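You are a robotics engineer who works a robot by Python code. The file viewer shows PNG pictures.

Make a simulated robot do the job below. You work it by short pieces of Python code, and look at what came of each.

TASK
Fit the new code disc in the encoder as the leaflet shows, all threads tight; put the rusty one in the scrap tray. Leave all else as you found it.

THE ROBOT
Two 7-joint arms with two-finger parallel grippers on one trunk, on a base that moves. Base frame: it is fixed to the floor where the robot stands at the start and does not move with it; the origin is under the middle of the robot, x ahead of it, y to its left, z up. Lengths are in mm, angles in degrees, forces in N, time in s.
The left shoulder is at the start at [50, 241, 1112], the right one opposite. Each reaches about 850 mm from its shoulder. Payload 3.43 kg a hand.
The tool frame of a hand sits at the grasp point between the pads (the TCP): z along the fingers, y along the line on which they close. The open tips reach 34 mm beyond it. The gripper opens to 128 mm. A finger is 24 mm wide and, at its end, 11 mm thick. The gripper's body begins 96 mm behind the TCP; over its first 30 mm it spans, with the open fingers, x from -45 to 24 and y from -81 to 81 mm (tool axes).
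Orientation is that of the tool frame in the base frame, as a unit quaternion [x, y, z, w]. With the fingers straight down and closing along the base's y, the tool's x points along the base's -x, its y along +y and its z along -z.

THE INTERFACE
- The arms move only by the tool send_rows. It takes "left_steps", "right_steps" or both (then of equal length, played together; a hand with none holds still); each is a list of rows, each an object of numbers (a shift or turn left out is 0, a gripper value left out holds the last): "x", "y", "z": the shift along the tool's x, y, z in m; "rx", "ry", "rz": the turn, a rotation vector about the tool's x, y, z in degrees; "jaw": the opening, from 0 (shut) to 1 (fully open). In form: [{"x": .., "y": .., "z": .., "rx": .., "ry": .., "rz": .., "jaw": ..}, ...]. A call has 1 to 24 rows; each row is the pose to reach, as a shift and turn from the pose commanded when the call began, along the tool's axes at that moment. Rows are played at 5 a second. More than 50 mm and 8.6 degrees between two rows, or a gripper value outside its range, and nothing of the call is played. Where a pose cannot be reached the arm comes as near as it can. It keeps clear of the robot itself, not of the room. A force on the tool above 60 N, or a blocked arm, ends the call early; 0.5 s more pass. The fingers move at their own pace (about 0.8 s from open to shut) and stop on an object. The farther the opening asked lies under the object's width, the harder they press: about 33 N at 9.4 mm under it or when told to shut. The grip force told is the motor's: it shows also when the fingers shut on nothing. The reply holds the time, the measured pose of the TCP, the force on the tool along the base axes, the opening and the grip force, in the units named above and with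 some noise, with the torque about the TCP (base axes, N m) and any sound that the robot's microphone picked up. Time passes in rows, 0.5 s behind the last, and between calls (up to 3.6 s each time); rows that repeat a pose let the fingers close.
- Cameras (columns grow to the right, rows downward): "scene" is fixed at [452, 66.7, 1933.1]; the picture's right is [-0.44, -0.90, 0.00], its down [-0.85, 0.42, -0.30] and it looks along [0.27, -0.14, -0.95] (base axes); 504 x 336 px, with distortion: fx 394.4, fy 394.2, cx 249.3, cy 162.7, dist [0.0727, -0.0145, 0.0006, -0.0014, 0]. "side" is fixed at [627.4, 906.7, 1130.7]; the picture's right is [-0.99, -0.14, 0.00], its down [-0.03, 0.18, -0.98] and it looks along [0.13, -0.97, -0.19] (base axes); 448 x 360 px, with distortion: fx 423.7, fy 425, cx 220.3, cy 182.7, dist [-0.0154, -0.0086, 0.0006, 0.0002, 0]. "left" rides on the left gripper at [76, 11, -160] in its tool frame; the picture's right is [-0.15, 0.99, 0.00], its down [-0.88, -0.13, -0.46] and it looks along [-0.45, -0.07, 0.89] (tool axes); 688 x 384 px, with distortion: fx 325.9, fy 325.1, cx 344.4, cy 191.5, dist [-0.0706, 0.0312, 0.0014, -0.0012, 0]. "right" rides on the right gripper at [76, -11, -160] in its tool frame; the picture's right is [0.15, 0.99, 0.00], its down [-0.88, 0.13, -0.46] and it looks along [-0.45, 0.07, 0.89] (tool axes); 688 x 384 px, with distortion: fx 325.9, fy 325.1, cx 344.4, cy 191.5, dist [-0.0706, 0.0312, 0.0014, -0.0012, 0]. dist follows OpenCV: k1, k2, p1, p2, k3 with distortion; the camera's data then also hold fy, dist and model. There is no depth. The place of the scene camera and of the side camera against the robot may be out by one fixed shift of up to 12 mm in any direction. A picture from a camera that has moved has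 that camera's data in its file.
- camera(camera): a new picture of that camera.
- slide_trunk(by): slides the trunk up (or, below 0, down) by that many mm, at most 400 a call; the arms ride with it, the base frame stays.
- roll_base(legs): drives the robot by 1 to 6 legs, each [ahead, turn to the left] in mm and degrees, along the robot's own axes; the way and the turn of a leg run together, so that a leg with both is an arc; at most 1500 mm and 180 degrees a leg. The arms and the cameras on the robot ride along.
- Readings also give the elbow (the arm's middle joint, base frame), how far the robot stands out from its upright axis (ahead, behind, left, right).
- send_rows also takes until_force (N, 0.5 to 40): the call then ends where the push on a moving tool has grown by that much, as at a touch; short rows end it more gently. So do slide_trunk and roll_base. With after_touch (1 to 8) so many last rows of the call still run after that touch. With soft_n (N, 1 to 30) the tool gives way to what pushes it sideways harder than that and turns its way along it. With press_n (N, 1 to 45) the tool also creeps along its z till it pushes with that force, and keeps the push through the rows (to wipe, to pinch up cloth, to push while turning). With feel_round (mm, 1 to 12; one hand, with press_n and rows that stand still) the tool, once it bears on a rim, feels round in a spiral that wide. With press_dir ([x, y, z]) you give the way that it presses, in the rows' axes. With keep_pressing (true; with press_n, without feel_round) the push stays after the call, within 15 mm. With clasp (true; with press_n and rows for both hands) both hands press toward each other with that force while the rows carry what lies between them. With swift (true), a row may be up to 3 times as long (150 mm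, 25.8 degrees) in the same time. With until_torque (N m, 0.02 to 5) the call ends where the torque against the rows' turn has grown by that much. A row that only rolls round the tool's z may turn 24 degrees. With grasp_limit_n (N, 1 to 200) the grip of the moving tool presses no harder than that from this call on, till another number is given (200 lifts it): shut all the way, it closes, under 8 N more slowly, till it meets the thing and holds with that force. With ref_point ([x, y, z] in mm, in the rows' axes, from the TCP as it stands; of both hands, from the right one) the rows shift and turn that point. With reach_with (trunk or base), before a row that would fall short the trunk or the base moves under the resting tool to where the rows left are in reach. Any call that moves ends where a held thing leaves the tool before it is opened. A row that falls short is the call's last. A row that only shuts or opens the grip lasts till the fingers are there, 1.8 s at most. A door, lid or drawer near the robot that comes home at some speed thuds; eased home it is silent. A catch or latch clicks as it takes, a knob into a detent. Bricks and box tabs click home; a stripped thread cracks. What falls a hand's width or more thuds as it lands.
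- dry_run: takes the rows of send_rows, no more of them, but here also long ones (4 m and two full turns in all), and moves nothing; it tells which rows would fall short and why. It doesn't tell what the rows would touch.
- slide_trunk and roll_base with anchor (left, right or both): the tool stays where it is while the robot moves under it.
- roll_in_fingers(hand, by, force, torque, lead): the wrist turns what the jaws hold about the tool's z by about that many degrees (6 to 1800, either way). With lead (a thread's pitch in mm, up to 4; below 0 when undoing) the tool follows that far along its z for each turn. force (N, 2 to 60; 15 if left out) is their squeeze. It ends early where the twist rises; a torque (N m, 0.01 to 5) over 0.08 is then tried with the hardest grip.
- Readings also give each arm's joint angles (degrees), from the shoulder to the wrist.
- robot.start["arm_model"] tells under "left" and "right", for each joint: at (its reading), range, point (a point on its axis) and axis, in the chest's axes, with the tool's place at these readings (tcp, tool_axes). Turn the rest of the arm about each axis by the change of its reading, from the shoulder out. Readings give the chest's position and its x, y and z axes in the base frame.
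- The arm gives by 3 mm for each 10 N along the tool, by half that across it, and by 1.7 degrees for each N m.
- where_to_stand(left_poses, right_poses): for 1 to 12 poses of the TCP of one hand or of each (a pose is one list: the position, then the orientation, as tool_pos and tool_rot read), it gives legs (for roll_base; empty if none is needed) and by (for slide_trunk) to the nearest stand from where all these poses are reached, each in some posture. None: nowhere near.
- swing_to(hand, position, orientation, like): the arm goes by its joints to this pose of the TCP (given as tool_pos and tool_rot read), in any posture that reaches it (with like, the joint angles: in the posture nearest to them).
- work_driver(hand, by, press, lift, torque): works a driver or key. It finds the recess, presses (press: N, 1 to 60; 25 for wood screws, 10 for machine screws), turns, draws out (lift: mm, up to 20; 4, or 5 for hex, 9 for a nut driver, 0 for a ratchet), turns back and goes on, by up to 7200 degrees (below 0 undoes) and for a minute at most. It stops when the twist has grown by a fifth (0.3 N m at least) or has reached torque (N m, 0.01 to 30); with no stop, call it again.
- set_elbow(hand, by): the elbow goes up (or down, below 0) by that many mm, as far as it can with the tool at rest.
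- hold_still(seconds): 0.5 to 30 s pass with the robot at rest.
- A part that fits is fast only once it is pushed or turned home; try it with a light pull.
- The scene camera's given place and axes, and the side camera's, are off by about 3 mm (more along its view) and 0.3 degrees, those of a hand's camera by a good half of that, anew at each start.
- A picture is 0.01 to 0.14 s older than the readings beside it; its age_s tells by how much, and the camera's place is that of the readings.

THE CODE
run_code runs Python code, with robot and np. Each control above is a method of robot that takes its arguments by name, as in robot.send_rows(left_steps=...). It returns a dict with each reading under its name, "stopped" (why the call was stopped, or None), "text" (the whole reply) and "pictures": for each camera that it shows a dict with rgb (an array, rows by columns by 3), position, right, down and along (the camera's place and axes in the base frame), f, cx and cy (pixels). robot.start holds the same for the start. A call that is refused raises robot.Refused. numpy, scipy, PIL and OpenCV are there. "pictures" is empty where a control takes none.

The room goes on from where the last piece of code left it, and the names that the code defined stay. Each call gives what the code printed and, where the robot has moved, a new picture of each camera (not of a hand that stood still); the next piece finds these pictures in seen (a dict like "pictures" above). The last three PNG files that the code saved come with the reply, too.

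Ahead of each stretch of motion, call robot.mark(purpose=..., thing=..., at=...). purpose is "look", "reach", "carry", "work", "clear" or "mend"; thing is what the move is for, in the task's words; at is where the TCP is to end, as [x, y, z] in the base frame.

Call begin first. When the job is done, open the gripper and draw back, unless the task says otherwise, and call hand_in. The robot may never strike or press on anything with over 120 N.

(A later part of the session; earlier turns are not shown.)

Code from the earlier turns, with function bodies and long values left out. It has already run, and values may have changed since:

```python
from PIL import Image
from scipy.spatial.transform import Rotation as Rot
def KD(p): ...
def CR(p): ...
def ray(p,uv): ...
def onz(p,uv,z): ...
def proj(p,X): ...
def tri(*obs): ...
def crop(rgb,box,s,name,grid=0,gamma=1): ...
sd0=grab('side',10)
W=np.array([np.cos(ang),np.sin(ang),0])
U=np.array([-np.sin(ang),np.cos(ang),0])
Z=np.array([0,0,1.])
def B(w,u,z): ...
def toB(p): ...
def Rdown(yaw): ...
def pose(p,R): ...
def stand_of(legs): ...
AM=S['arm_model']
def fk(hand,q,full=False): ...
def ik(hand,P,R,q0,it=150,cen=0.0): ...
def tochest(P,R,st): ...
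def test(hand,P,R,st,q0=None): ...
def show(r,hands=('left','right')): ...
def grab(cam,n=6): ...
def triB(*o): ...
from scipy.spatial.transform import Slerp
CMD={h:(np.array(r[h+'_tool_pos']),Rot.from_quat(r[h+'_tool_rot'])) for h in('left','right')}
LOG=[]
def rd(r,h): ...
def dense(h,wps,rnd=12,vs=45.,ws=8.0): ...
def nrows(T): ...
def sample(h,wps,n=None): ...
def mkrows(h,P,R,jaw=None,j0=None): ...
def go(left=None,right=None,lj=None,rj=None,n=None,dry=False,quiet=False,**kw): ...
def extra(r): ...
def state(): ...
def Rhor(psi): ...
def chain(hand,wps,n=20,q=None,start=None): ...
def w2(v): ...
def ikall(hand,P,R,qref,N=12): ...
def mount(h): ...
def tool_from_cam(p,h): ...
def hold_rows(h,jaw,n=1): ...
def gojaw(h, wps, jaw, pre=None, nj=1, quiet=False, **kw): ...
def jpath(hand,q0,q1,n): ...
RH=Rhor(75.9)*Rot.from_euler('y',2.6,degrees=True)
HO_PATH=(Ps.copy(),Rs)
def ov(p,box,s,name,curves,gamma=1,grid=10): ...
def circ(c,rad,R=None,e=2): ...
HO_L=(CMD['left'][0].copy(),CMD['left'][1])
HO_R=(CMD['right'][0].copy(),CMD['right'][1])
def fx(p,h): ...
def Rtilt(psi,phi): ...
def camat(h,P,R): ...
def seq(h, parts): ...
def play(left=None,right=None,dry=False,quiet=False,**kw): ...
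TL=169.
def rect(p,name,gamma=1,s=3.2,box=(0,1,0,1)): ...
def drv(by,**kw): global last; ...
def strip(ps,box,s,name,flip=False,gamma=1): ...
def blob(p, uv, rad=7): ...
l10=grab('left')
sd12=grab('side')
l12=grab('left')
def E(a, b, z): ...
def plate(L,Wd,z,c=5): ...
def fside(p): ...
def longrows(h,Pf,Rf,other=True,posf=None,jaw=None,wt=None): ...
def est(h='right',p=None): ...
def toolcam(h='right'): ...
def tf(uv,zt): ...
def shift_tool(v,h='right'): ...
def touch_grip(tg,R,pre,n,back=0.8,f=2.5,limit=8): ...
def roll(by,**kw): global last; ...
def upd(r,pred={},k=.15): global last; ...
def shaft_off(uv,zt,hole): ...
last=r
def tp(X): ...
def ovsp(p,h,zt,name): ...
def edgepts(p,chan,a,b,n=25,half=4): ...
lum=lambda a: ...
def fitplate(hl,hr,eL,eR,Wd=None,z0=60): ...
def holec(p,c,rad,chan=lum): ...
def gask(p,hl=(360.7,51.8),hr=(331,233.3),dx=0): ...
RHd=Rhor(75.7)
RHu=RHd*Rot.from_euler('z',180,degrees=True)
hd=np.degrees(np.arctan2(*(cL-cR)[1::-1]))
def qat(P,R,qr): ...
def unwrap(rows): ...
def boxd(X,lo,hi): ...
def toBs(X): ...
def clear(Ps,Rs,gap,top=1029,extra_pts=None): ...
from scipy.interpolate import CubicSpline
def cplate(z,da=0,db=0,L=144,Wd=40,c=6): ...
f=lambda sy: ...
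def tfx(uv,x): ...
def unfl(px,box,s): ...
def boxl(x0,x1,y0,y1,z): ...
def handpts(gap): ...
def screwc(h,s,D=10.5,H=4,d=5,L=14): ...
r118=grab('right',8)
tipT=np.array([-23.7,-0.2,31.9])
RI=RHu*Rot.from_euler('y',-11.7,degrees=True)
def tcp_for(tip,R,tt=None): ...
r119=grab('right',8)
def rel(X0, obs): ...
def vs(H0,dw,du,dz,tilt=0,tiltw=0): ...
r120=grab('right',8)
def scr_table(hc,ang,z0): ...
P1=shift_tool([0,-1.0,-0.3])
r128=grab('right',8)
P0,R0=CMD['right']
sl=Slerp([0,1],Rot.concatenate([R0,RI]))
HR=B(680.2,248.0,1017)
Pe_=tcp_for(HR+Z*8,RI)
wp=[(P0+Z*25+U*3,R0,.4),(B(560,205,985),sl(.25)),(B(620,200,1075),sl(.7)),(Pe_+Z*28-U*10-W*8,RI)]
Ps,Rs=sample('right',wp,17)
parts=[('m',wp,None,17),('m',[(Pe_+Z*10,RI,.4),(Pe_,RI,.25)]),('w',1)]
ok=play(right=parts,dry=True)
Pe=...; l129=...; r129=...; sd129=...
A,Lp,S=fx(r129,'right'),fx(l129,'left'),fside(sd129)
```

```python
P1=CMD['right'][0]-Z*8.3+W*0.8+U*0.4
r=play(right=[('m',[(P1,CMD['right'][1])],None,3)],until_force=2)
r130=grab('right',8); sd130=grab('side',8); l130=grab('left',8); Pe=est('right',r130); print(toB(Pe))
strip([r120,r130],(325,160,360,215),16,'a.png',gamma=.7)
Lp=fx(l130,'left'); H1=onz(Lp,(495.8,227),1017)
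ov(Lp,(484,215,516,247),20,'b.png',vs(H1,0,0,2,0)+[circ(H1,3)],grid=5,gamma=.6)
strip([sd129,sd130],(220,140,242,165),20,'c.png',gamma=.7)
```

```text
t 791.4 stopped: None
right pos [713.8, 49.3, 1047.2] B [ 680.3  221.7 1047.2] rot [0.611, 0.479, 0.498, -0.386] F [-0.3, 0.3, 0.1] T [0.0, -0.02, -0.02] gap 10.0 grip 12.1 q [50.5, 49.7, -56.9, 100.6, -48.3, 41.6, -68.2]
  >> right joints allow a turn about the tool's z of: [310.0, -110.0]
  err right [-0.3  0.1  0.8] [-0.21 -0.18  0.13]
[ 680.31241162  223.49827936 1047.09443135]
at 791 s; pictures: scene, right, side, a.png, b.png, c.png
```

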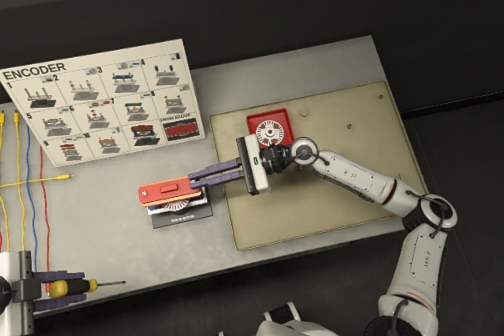

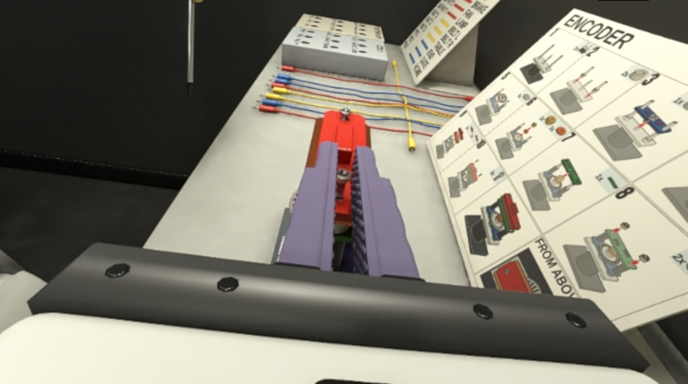

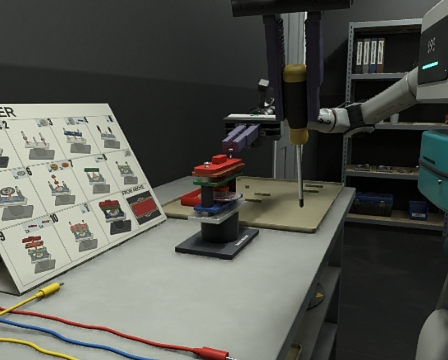

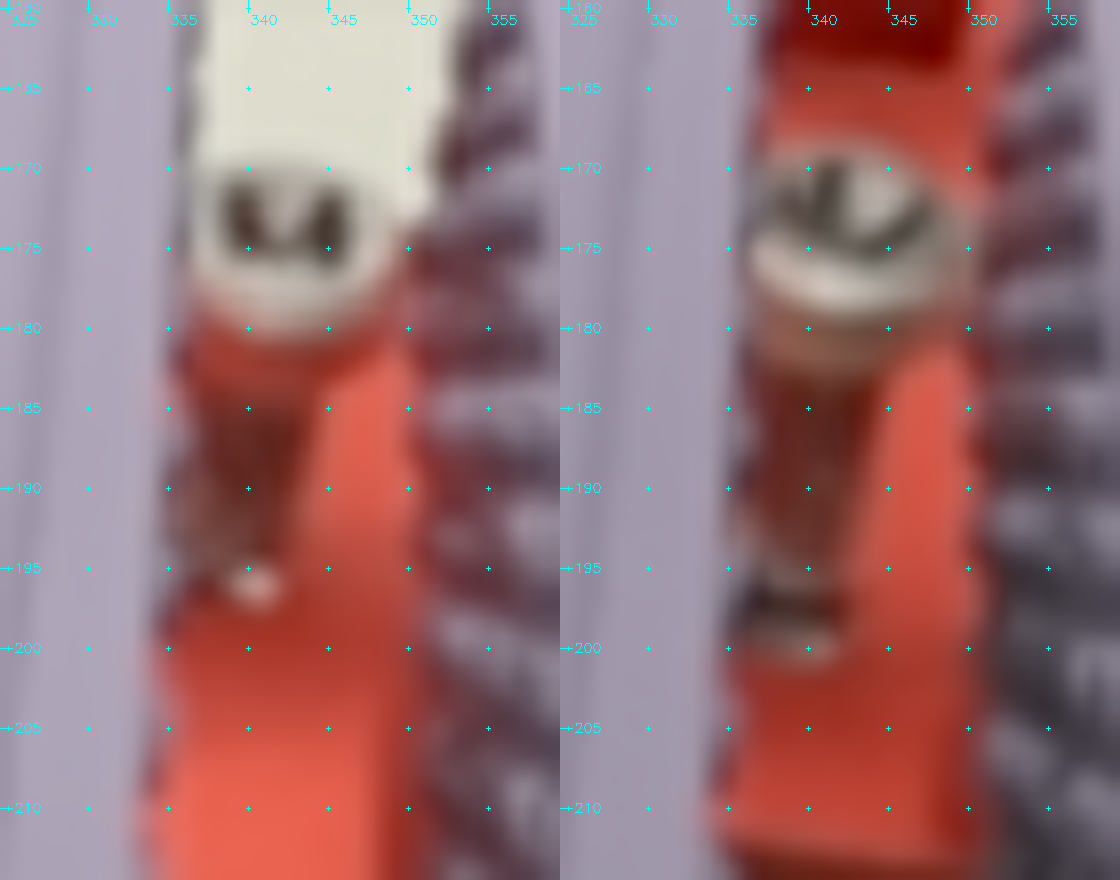

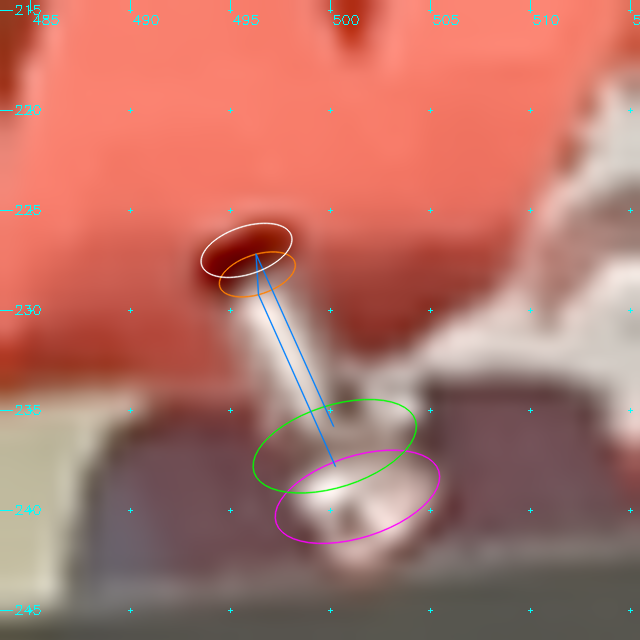

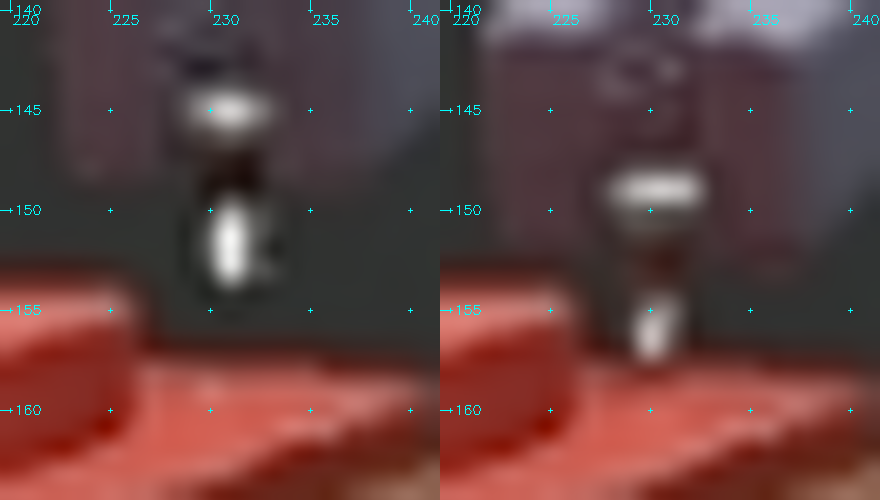

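```python
P1=CMD['right'][0]-Z*10.5
r=play(right=[('m',[(P1,CMD['right'][1])],None,6)],until_force=2)
r131=grab('right',8); sd131=grab('side',8); l131=grab('left',8); Pe=est('right',r131); print(toB(Pe))
strip([r130,r131],(325,160,360,215),16,'a.png',gamma=.7)
Lp=fx(l131,'left')
ov(Lp,(484,215,516,247),20,'b.png',vs(H1,0,0,-7,0)+[circ(H1,3)],grid=5,gamma=.6)
strip([sd130,sd131],(220,140,242,165),20,'c.png',gamma=.7)
```

```text
t 793.4 stopped: stopped in row 6 (right hand): the force on the tool changed by as much as was asked; the commanded pose now lies on the row's line, as far along as the tool got
right pos [714.7, 50.9, 1035.2] B [ 680.8  223.5 1035.2] rot [0.611, 0.479, 0.497, -0.386] F [-1.4, 1.2, -0.5] T [0.01, -0.02, 0.04] gap 10.0 grip 11.9 q [49.1, 49.1, -56.8, 99.6, -48.1, 41.7, -70.0]
  >> right joints allow a turn about the tool's z of: [310.0, -110.0]
  >> stopped in row 6 (right hand): the force on the tool changed by as much as was asked; the commanded pose now lies on the row's line, as far along as the tool got
  err right [ 0.3  1.8 -0.9] [-0.2  -0.06  0.14]
[ 680.43196537  223.97161773 1035.68873905]
at 793 s; pictures: scene, right, side, a.png, b.png, c.png
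```

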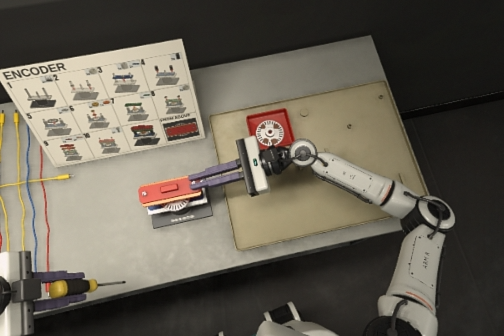

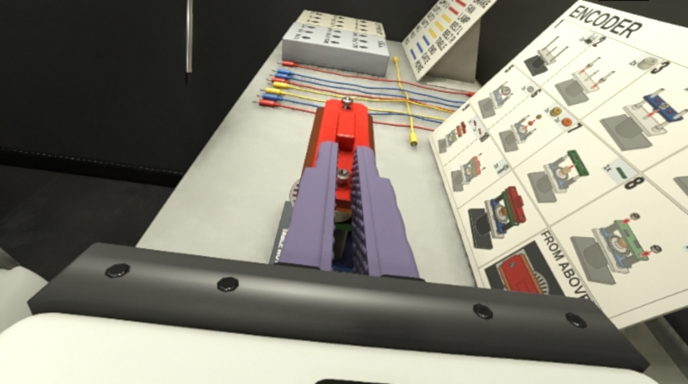

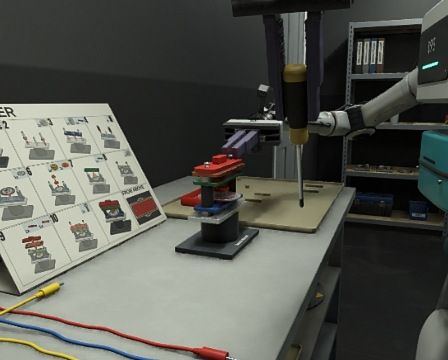

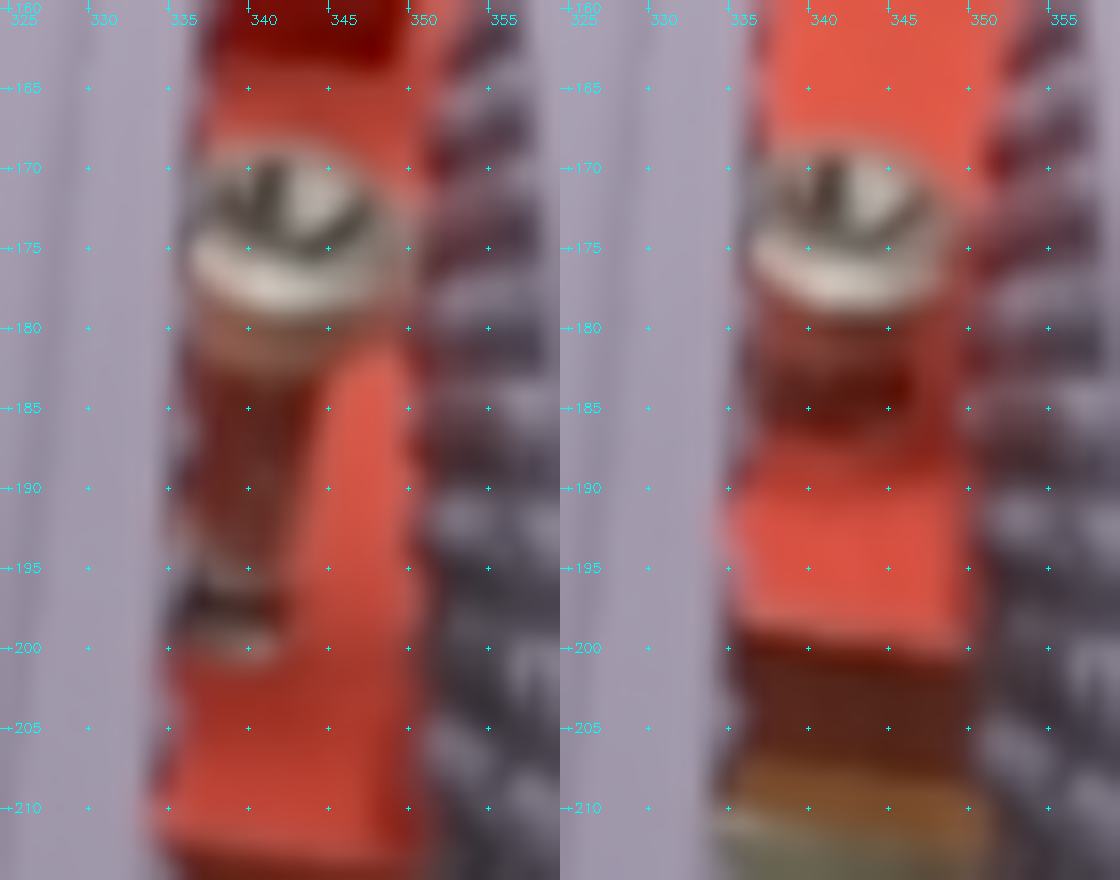

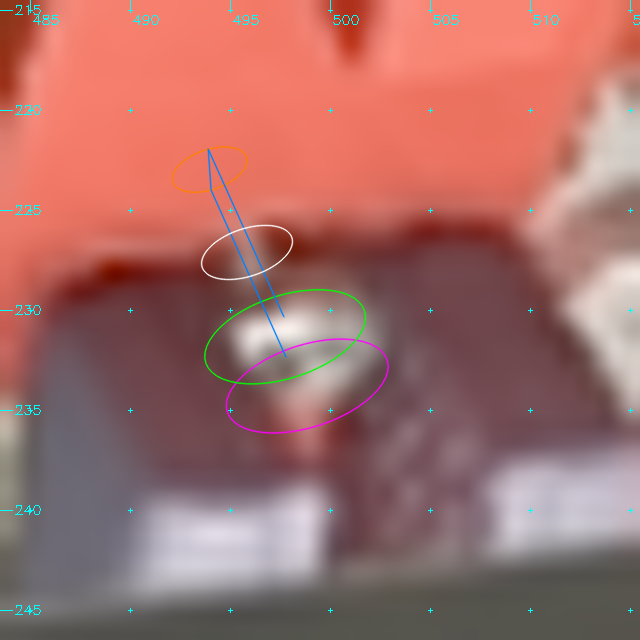

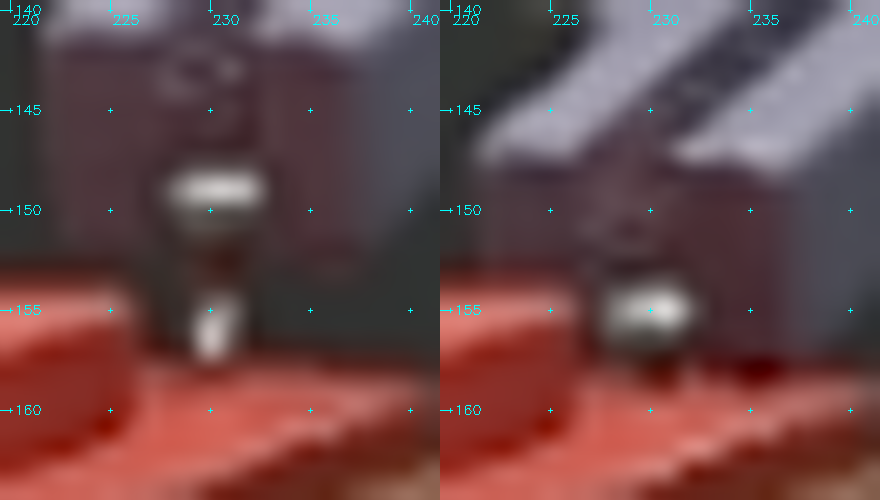

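```python
P0,R0=CMD['right']
robot.mark(purpose='clear',thing='second screw',at=list(map(float,P0+Z*25-U*15)))
r=play(right=[('m',[(P0+Z*0.3,R0)],20,1),('w',1),('m',[(P0+Z*18,R0),(P0+Z*28-U*15,R0)],20,3)],grasp_limit_n=200)
sd132=grab('side',8); l132=grab('left',8)
strip([sd12,sd132],(195,145,245,175),14,'c.png',gamma=.7)
crop(l132['rgb'],(480,145,545,245),8,'b.png',10)
def yaw_of(R): x=R.apply([1,0,0]); return (np.degrees(np.arctan2(x[1],x[0]))+360)%360-180
for n in ['l1','l2','l4','l5','l6','l7','l9','l10','l11','l12']:
    P,R=tool_from_cam(globals()[n],'left'); print(n,toB(P).round(1),round(yaw_of(R)),R.apply([0,0,1]).round(3),'tip',toB(P+R.apply([0,0,172])).round(1))
print(AM['left']['range'], last['left_joint angles'])
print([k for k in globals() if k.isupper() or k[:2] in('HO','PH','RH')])
```

```text
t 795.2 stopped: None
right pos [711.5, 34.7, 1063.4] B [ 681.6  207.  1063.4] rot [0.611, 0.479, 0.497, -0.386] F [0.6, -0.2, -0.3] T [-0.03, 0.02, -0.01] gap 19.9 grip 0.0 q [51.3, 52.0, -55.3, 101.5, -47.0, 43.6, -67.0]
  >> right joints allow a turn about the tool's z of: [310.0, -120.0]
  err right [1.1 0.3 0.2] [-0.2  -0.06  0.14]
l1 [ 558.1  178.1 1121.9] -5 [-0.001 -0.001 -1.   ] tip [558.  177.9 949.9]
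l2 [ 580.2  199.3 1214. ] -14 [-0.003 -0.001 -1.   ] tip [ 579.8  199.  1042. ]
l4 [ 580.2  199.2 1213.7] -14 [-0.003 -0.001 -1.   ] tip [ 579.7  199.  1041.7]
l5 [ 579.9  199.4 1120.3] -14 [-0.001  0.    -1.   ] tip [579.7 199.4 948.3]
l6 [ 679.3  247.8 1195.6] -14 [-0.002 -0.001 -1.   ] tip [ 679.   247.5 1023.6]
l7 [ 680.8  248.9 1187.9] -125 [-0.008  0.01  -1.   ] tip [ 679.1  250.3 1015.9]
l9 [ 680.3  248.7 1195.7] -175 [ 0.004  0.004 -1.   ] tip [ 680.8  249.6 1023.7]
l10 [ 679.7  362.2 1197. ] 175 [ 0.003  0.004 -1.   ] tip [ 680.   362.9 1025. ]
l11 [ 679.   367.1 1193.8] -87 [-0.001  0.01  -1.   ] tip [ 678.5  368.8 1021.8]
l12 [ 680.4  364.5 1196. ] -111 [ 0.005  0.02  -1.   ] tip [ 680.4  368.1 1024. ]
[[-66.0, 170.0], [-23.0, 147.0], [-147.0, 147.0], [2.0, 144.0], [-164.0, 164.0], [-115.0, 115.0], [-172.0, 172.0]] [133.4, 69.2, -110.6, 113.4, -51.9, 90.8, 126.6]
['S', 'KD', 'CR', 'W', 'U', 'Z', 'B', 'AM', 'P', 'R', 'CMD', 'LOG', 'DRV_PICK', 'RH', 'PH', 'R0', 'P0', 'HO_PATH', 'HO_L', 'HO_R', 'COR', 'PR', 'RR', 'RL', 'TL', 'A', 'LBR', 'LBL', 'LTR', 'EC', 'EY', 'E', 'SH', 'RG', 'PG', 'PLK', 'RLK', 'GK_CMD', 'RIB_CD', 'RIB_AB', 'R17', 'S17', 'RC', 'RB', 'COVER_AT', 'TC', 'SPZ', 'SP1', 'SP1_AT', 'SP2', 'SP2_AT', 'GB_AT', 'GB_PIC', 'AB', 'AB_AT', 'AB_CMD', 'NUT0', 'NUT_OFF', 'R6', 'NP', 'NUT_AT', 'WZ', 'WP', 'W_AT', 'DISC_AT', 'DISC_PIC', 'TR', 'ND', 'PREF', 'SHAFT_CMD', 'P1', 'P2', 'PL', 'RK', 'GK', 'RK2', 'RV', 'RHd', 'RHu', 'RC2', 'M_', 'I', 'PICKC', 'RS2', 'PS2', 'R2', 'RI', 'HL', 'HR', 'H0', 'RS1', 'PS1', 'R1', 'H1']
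at 795 s; pictures: scene, right, side, c.png, b.png
```

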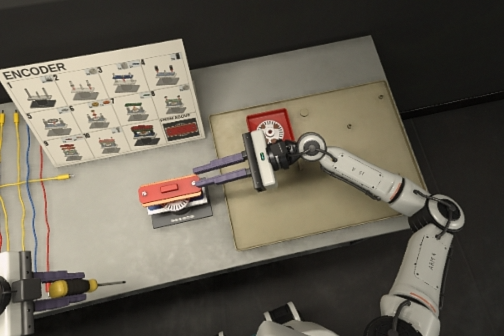

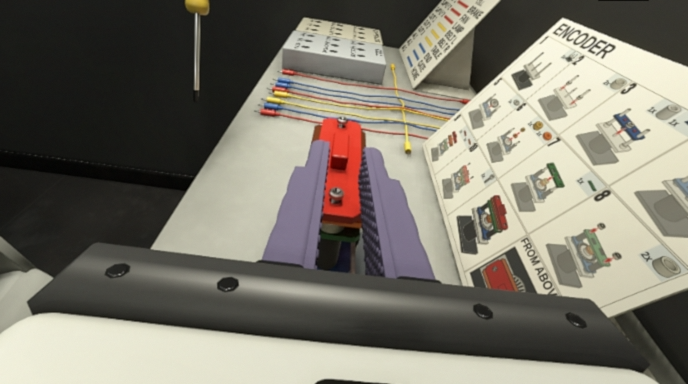

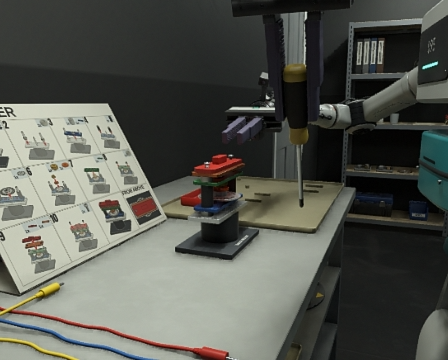

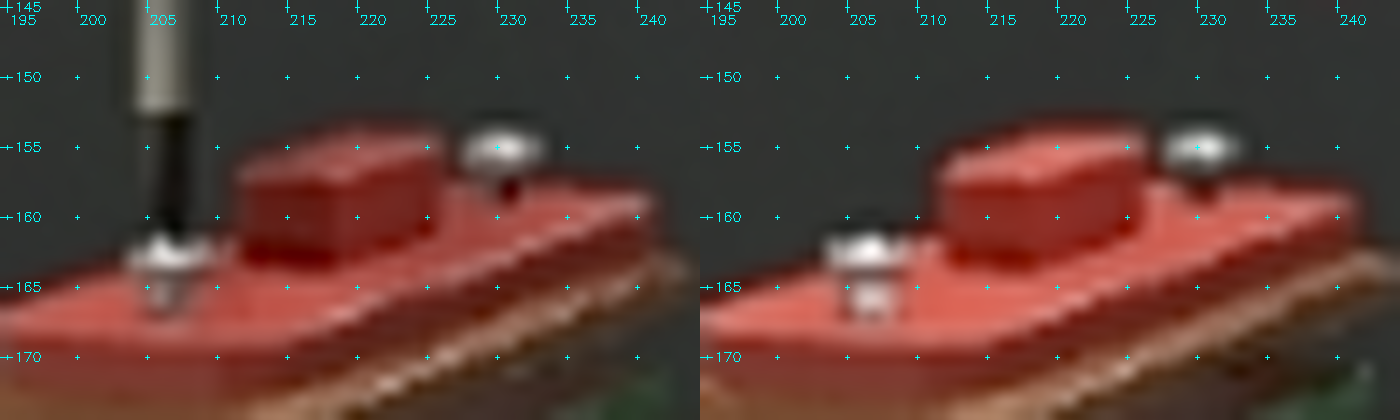

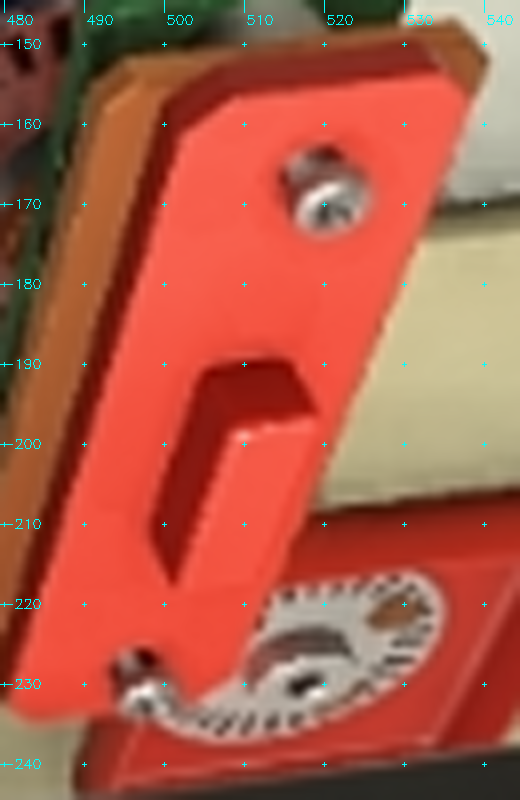

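```python
print(type(LOG),len(LOG))
try: print(LOG[:3])
except Exception as e: print(e)
ql=np.array(last['left_joint angles'])
for yw in(-104,-60,-14,120,175):
    print(yw,[q.round(0).tolist() for q in ikall('left',B(680.6,365,1203),Rdown(yw),ql,8)])
print('R',[q.round(0).tolist() for q in ikall('left',B(680.2,249,1203),Rdown(-14),ql,8)])
print('HO',[q.round(0).tolist() for q in ikall('left',HO_L[0],HO_L[1],ql,8)])
print(toB(CMD['left'][0]),CMD['left'][1].apply([0,0,1]),toB(CMD['left'][0]+CMD['left'][1].apply([0,0,172])))
print(len(HO_PATH),type(HO_PATH[0]))
```

```text
<class 'list'> 102
[(10.7, 'left', array([ 0.95122878, -1.67769622, -0.4       ])), (10.7, 'right', array([-1.57688887,  1.92298662,  0.4       ])), (12.6, 'left', array([ 0.61829871, -1.19050254, -0.56      ]))]
-104 [[127.0, 13.0, -109.0, 63.0, -54.0, 99.0, 127.0], [119.0, 15.0, -95.0, 63.0, 114.0, -105.0, -49.0]]
-60 [[132.0, 10.0, -121.0, 63.0, -44.0, 94.0, 167.0], [118.0, 15.0, -92.0, 63.0, 112.0, -106.0, -5.0]]
-14 [[123.0, 14.0, -101.0, 63.0, 119.0, -102.0, 39.0], [122.0, 14.0, -99.0, 63.0, -62.0, 103.0, -140.0]]
120 [[123.0, 14.0, -102.0, 63.0, -60.0, 102.0, -7.0], [127.0, 13.0, -110.0, 63.0, 127.0, -98.0, 171.0]]
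175 [[124.0, 14.0, -104.0, 63.0, -58.0, 101.0, 48.0], [119.0, 15.0, -95.0, 63.0, 114.0, -105.0, -130.0]]
R [[119.0, -3.0, -93.0, 50.0, 115.0, -105.0, 47.0], [121.0, -3.0, -97.0, 50.0, -61.0, 103.0, -134.0]]
HO [[121.0, 3.0, -98.0, 85.0, 121.0, -87.0, 71.0], [119.0, 3.0, -95.0, 85.0, -61.0, 89.0, -108.0]]
[ 499.14959547  501.78731354 1138.4005408 ] [-0.08096356 -0.33501316 -0.93872844] [499.6810663  442.50857476 976.93924926]
2 <class 'numpy.ndarray'>
at 795 s; pictures: none, as the robot has not moved
```

```python
PRw=B(580,95,1070)
P0,R0=CMD['right']
w_=np.r_[.7,np.ones(22),.6]; s_=np.cumsum(w_)/w_.sum()
cs=CubicSpline([0,.25,1],np.array([P0,B(660,150,1080),PRw]),bc_type='natural'); PsR=cs(s_)
RsR=[RHu*Rot.from_euler('y',-11.7*(1-s),degrees=True)*Rot.from_euler('z',180*s,degrees=True) for s in s_]
RsR[-1]=RH if (RH*RHd.inv()).magnitude()<.02 else RHd
print(np.degrees((RH*RHd.inv()).magnitude()),clear(PsR,RsR,48)[0].min())
rowsR=unwrap(mkrows('right',PsR,RsR,48))
PL0,RL0=CMD['left']; RLs=Rdown(-104); PLs=B(680.6,365,1204.5)
wp=[(B(545,470,1215),Slerp([0,1],Rot.concatenate([RL0,RLs]))(.4),.6),(B(665,375,1235),RLs,.6),(PLs+Z*14,RLs,.4),(PLs,RLs,.2)]
rowsL,endL=seq('left',[('m',wp,None,18),('w',6)])
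Ps,Rs=sample('left',wp,18); print([toB(P+R.apply([0,0,172])).round(0).tolist() for P,R in zip(Ps,Rs)])
d=robot.dry_run(left_steps=rowsL,right_steps=rowsR); print(d['text'])
```

```text
2.6076796459145766 16.0
[[505.0, 442.0, 985.0], [514.0, 440.0, 999.0], [523.0, 438.0, 1013.0], [533.0, 436.0, 1027.0], [542.0, 435.0, 1042.0], [555.0, 429.0, 1048.0], [570.0, 422.0, 1050.0], [585.0, 414.0, 1051.0], [600.0, 407.0, 1053.0], [615.0, 400.0, 1055.0], [630.0, 392.0, 1057.0], [645.0, 385.0, 1060.0], [660.0, 378.0, 1062.0], [670.0, 372.0, 1057.0], [678.0, 366.0, 1049.0], [681.0, 365.0, 1042.0], [681.0, 365.0, 1035.0], [681.0, 365.0, 1032.0]]
every row is in reach
at 795 s; pictures: scene, side
```

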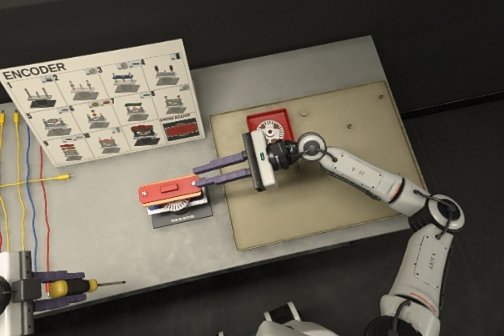

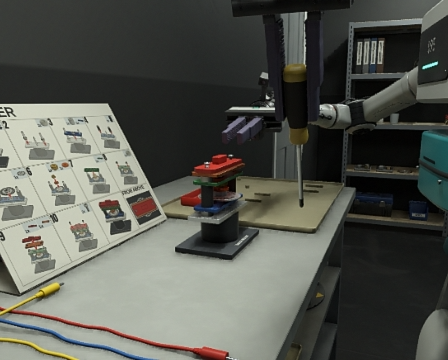

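```python
dR=(HO_R[1]*RHd.inv()).as_rotvec()
RsR=[Rot.from_rotvec(dR*s)*RHu*Rot.from_euler('y',-11.7*(1-s),degrees=True)*Rot.from_euler('z',180*s,degrees=True) for s in s_]
rowsR=unwrap(mkrows('right',PsR,RsR,48))
robot.mark(purpose='carry',thing='screwdriver to the left screw',at=list(map(float,PLs)))
r=robot.send_rows(left_steps=rowsL,right_steps=rowsR); upd(r,{'left':endL,'right':(PsR[-1],RsR[-1])}); show(r); extra(r)
l133=grab('left',8); sd133=grab('side',8); r133=grab('right',8)
crop(l133['rgb'],(318,80,370,135),16,'a.png',5,gamma=.8)
strip([sd133],(195,140,220,172),22,'b.png',gamma=.7)
Image.fromarray(np.clip(r133['rgb'],0,255).astype('uint8')).resize((1376,768),Image.BICUBIC).save('c.png')
print(toB(est('left',l133)))
```

```text
t 800.5 stopped: None
left pos [747.8, 187.6, 1204.9] B [ 679.6  364.1 1204.9] rot [0.788, 0.616, 0.002, 0.0] F [0.2, -0.5, -1.1] T [0.0, -0.01, -0.01] gap 29.0 grip 32.7 q [126.8, 13.3, -108.8, 63.0, -54.4, 98.6, 127.4]
right pos [583.3, -49.4, 1072.1] B [ 577.8   94.2 1072.1] rot [-0.443, 0.57, 0.424, 0.547] F [0.0, -0.8, -0.8] T [0.01, -0.03, 0.0] gap 48.2 grip 0.1 q [47.7, 84.0, -70.2, 119.3, -1.1, 45.3, 68.2]
  >> left joints allow a turn about the tool's z of: [300.0, -60.0]
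  >> right joints allow a turn about the tool's z of: [100.0, -240.0]
[ 679.70509673  364.83871655 1204.12707652]
at 800 s; pictures: scene, right, left, side, a.png, b.png, c.png
```

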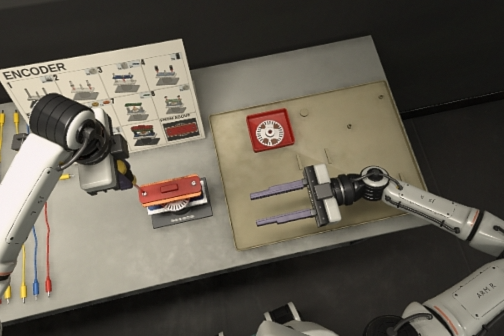

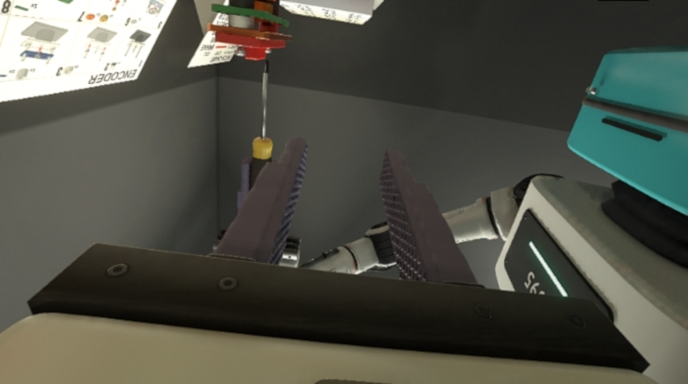

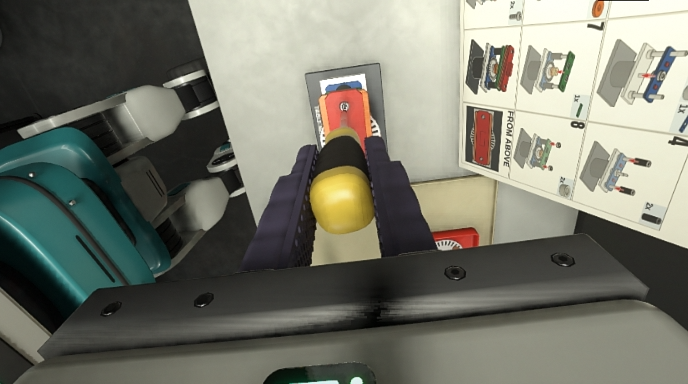

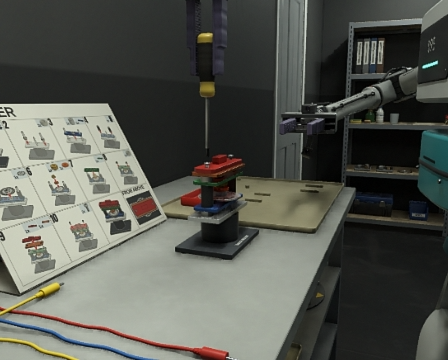

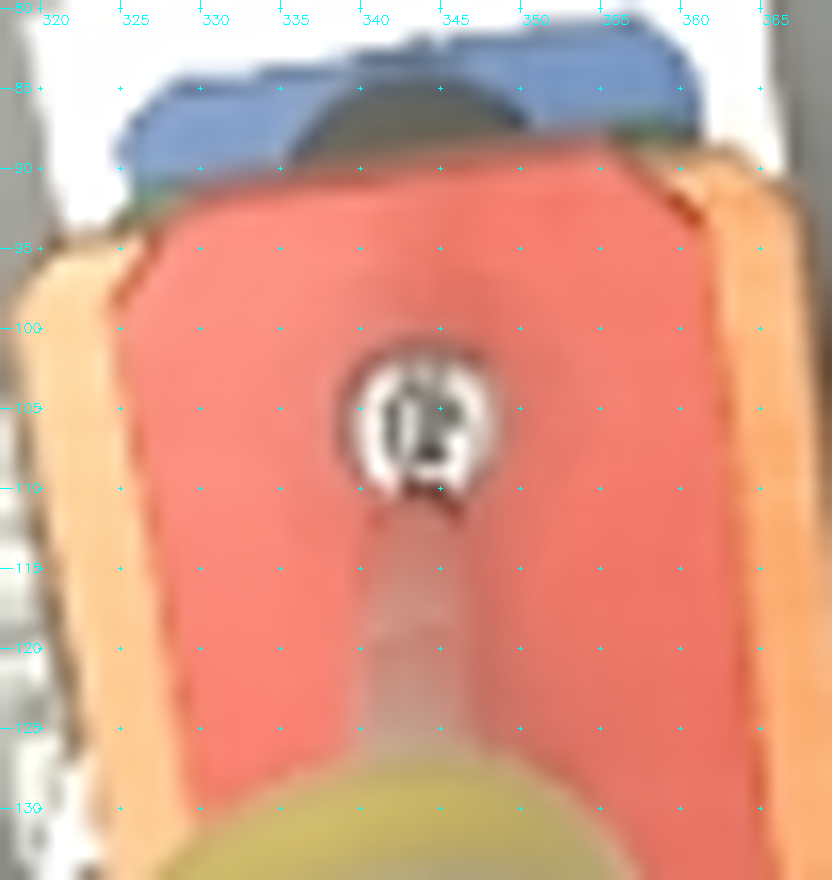

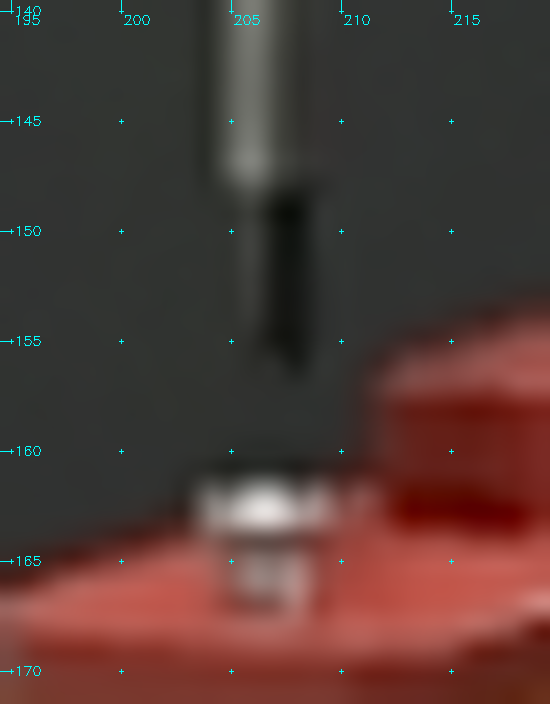

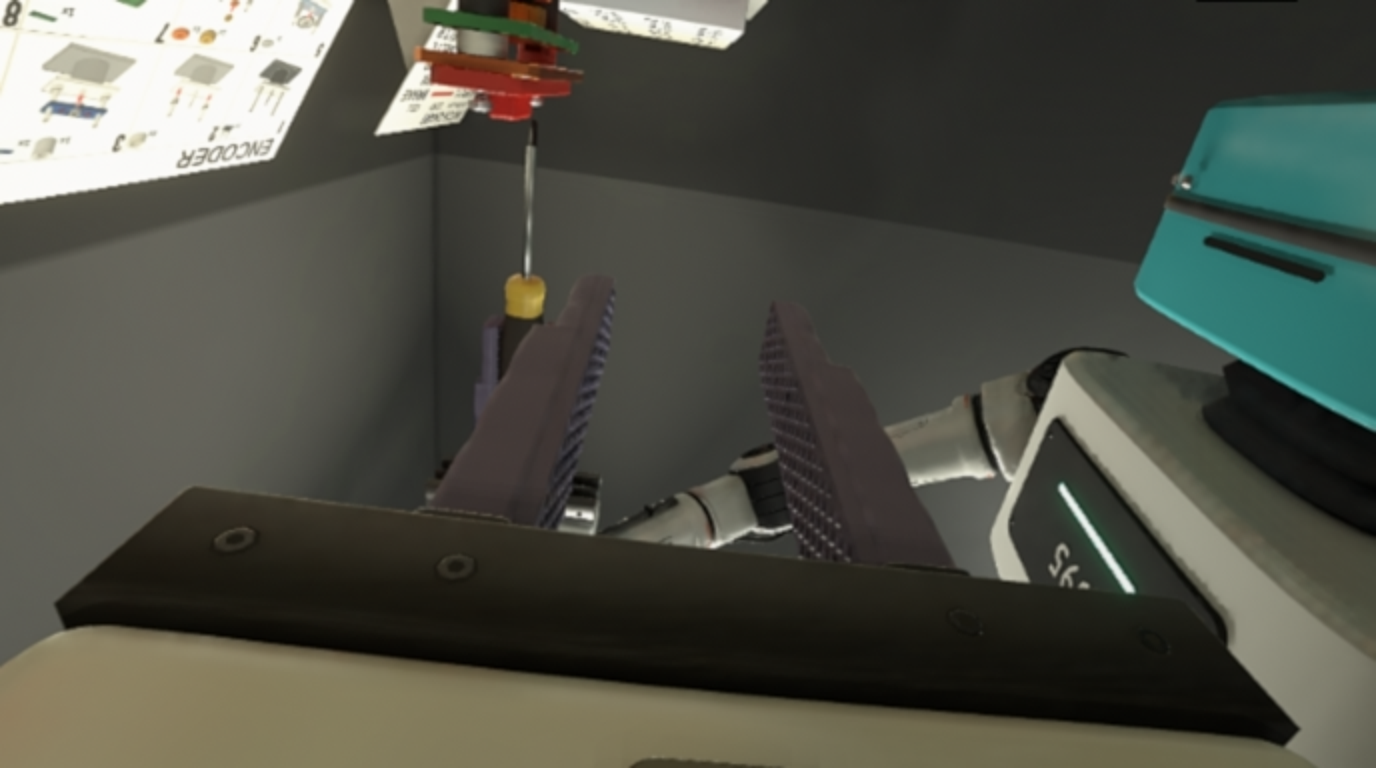

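```python
tip=onz(TL,(343.5,109),172); hd=onz(TL,(343.8,106.2),180); print(tip.round(1),hd.round(1),toB(RLs.apply(hd-tip)).round(1))
strip([l10,l12,l133],(330,95,358,125),14,'a.png',gamma=.8)
crop(r133['rgb'],(250,40,285,80),20,'b.png',5,gamma=.7)
```

```text
Traceback (most recent call last):
  File "code187", line 1, in <module>
    tip=onz(TL,(343.5,109),172); hd=onz(TL,(343.8,106.2),180); print(tip.round(1),hd.round(1),toB(RLs.apply(hd-tip)).round(1))
  File "code2", line 14, in onz
    o,d=ray(p,uv); return o+d*(z-o[2])/d[2]
        ~~~^^^^^^
  File "code2", line 10, in ray
    K,D=KD(p)
        ~~^^^
  File "code2", line 7, in KD
    def KD(p): return np.array([[p['f'],0,p['cx']],[0,p.get('fy',p['f']),p['cy']],[0,0,1.]]),np.array(p['dist'],float)
                                 ~^^^^^
TypeError: 'float' object is not subscriptable
at 800 s; pictures: none, as the robot has not moved
```

```python
TCL=fx(camat('left',np.zeros(3),Rot.identity()),'left')
def tipoff(uv,dz,tipuv=(343.5,109)):
    tip=onz(TCL,tipuv,172); hd=onz(TCL,uv,172+dz); d=(hd-tip)*[1,1,0]; print(tip.round(1),hd.round(1),'bench',toB(CMD['left'][1].apply(d)).round(1)); return d
d=tipoff((343.8,106.2),8)
strip([l10,l12,l133],(330,95,358,125),14,'a.png',gamma=.8)
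crop(r133['rgb'],(250,40,285,80),20,'b.png',5,gamma=.7)
```

```text
[-1.40e+00 -1.00e-01  1.72e+02] [ -0.4   0.4 180. ] bench [0.5 1.1 0. ]
at 800 s; pictures: a.png, b.png
```

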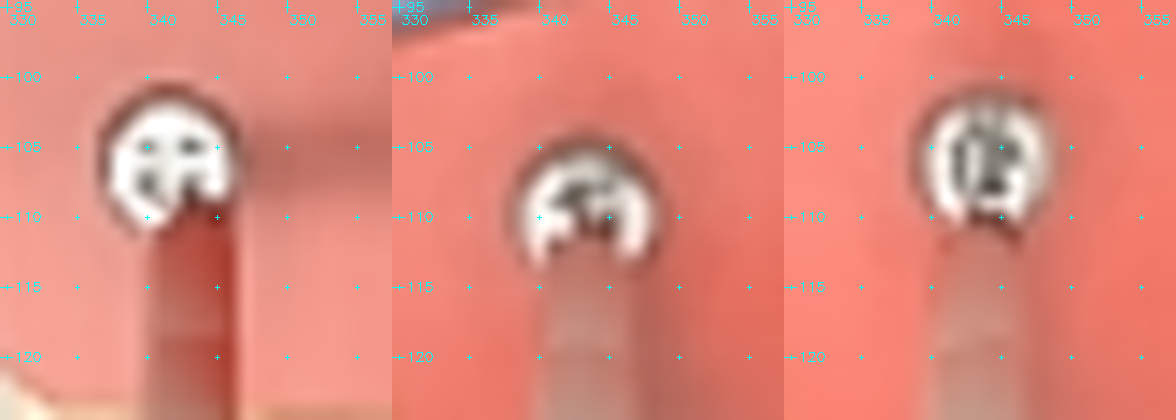

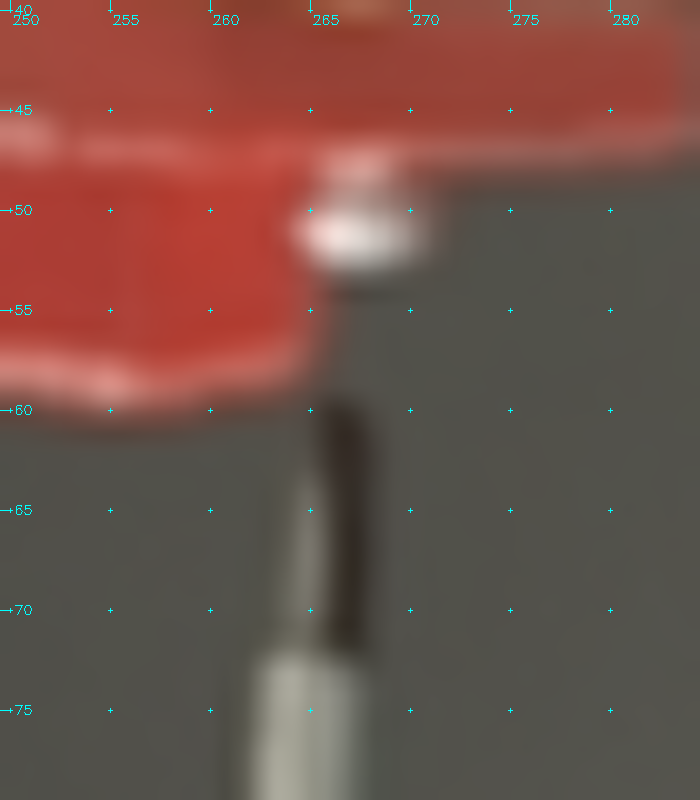

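```python
robot.mark(purpose='work',thing='left cover screw',at=list(map(float,B(680.6,365,1190))))
r=play(left=[('m',[(CMD['left'][0]+W*0.5+U*0.6-Z*3,RLs)],None,2)],quiet=True)
r=drv(2700)
l134=grab('left',6); sd134=grab('side',8)
strip([l133,l134],(330,95,358,125),14,'a.png',gamma=.8)
strip([sd0,sd133,sd134],(195,150,220,172),18,'b.png',gamma=.7)
```

```text
t 857.5 stopped: None
left pos [749.5, 188.0, 1194.5] B [ 681.1  364.9 1194.5] rot [0.023, 1.0, 0.0, -0.005] F [0.4, 0.2, -0.8] T [0.0, -0.03, 0.01] gap 29.0 grip 33.5 q [114.0, 15.0, -86.9, 63.5, -72.4, 108.7, -125.8]
  >> turned: 998.0
at 858 s; pictures: scene, right, left, side, a.png, b.png
```

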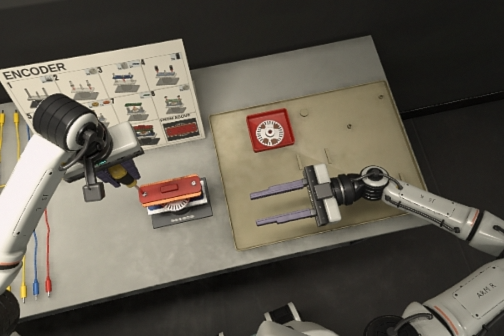

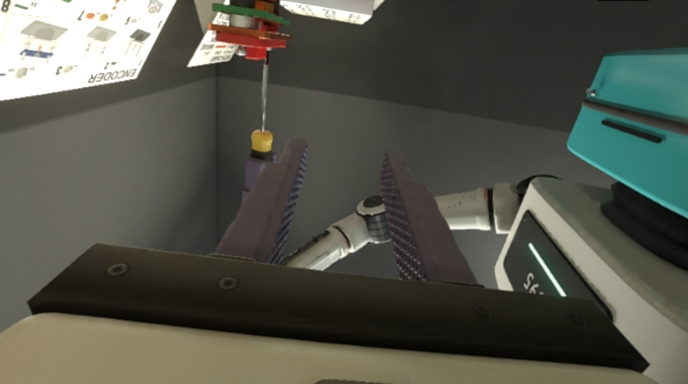

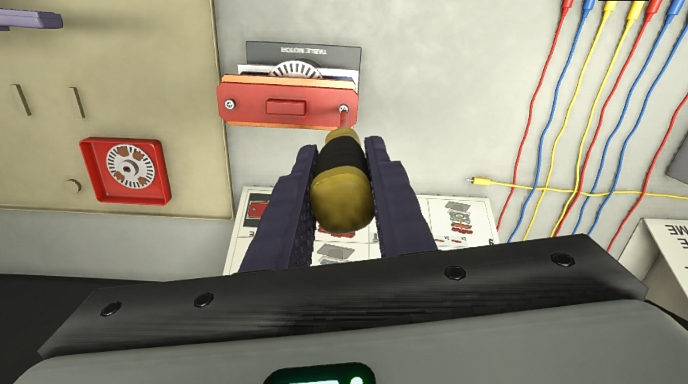

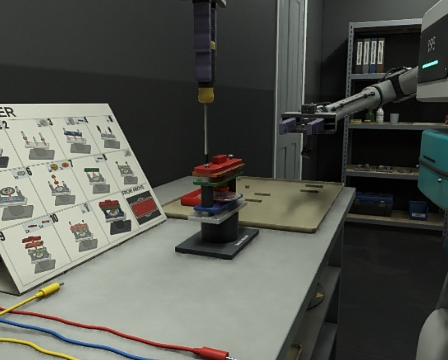

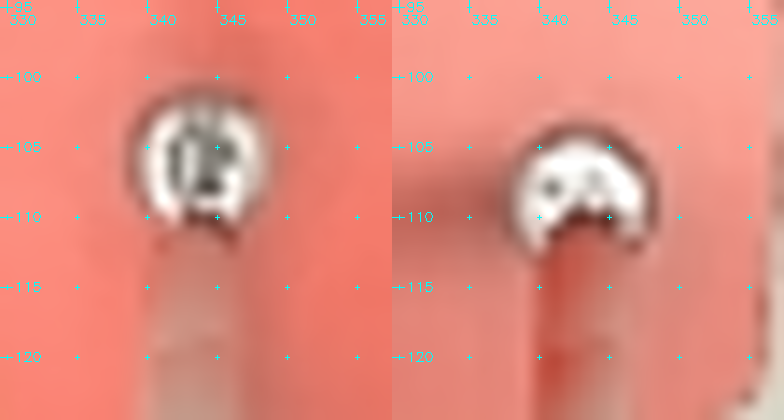

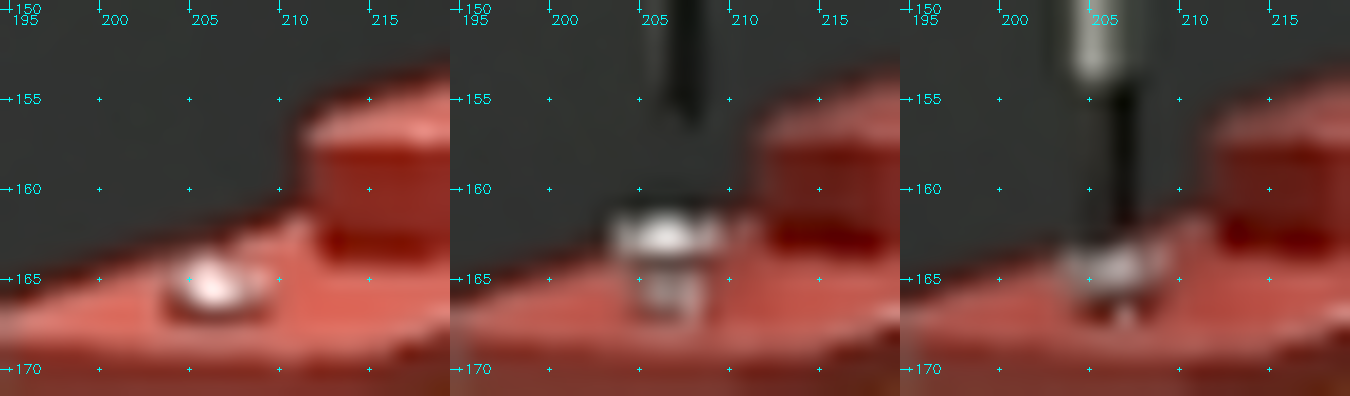

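```python
r=drv(1800)
l135=grab('left',6); sd135=grab('side',8)
strip([l134,l135],(330,95,358,125),14,'a.png',gamma=.8)
strip([sd0,sd134,sd135],(195,150,220,172),18,'b.png',gamma=.7)
```

```text
t 905.5 stopped: the twist has grown
left pos [749.3, 187.5, 1187.0] B [ 681.   364.4 1187. ] rot [1.0, -0.024, 0.004, -0.001] F [-0.6, 0.3, 1.0] T [0.04, 0.03, -0.03] gap 29.0 grip 33.2 q [127.2, 13.6, -112.3, 66.0, -53.0, 94.6, 48.8]
  >> turned: 827.0
  >> stopped: the twist has grown
at 906 s; pictures: scene, left, side, a.png, b.png
```

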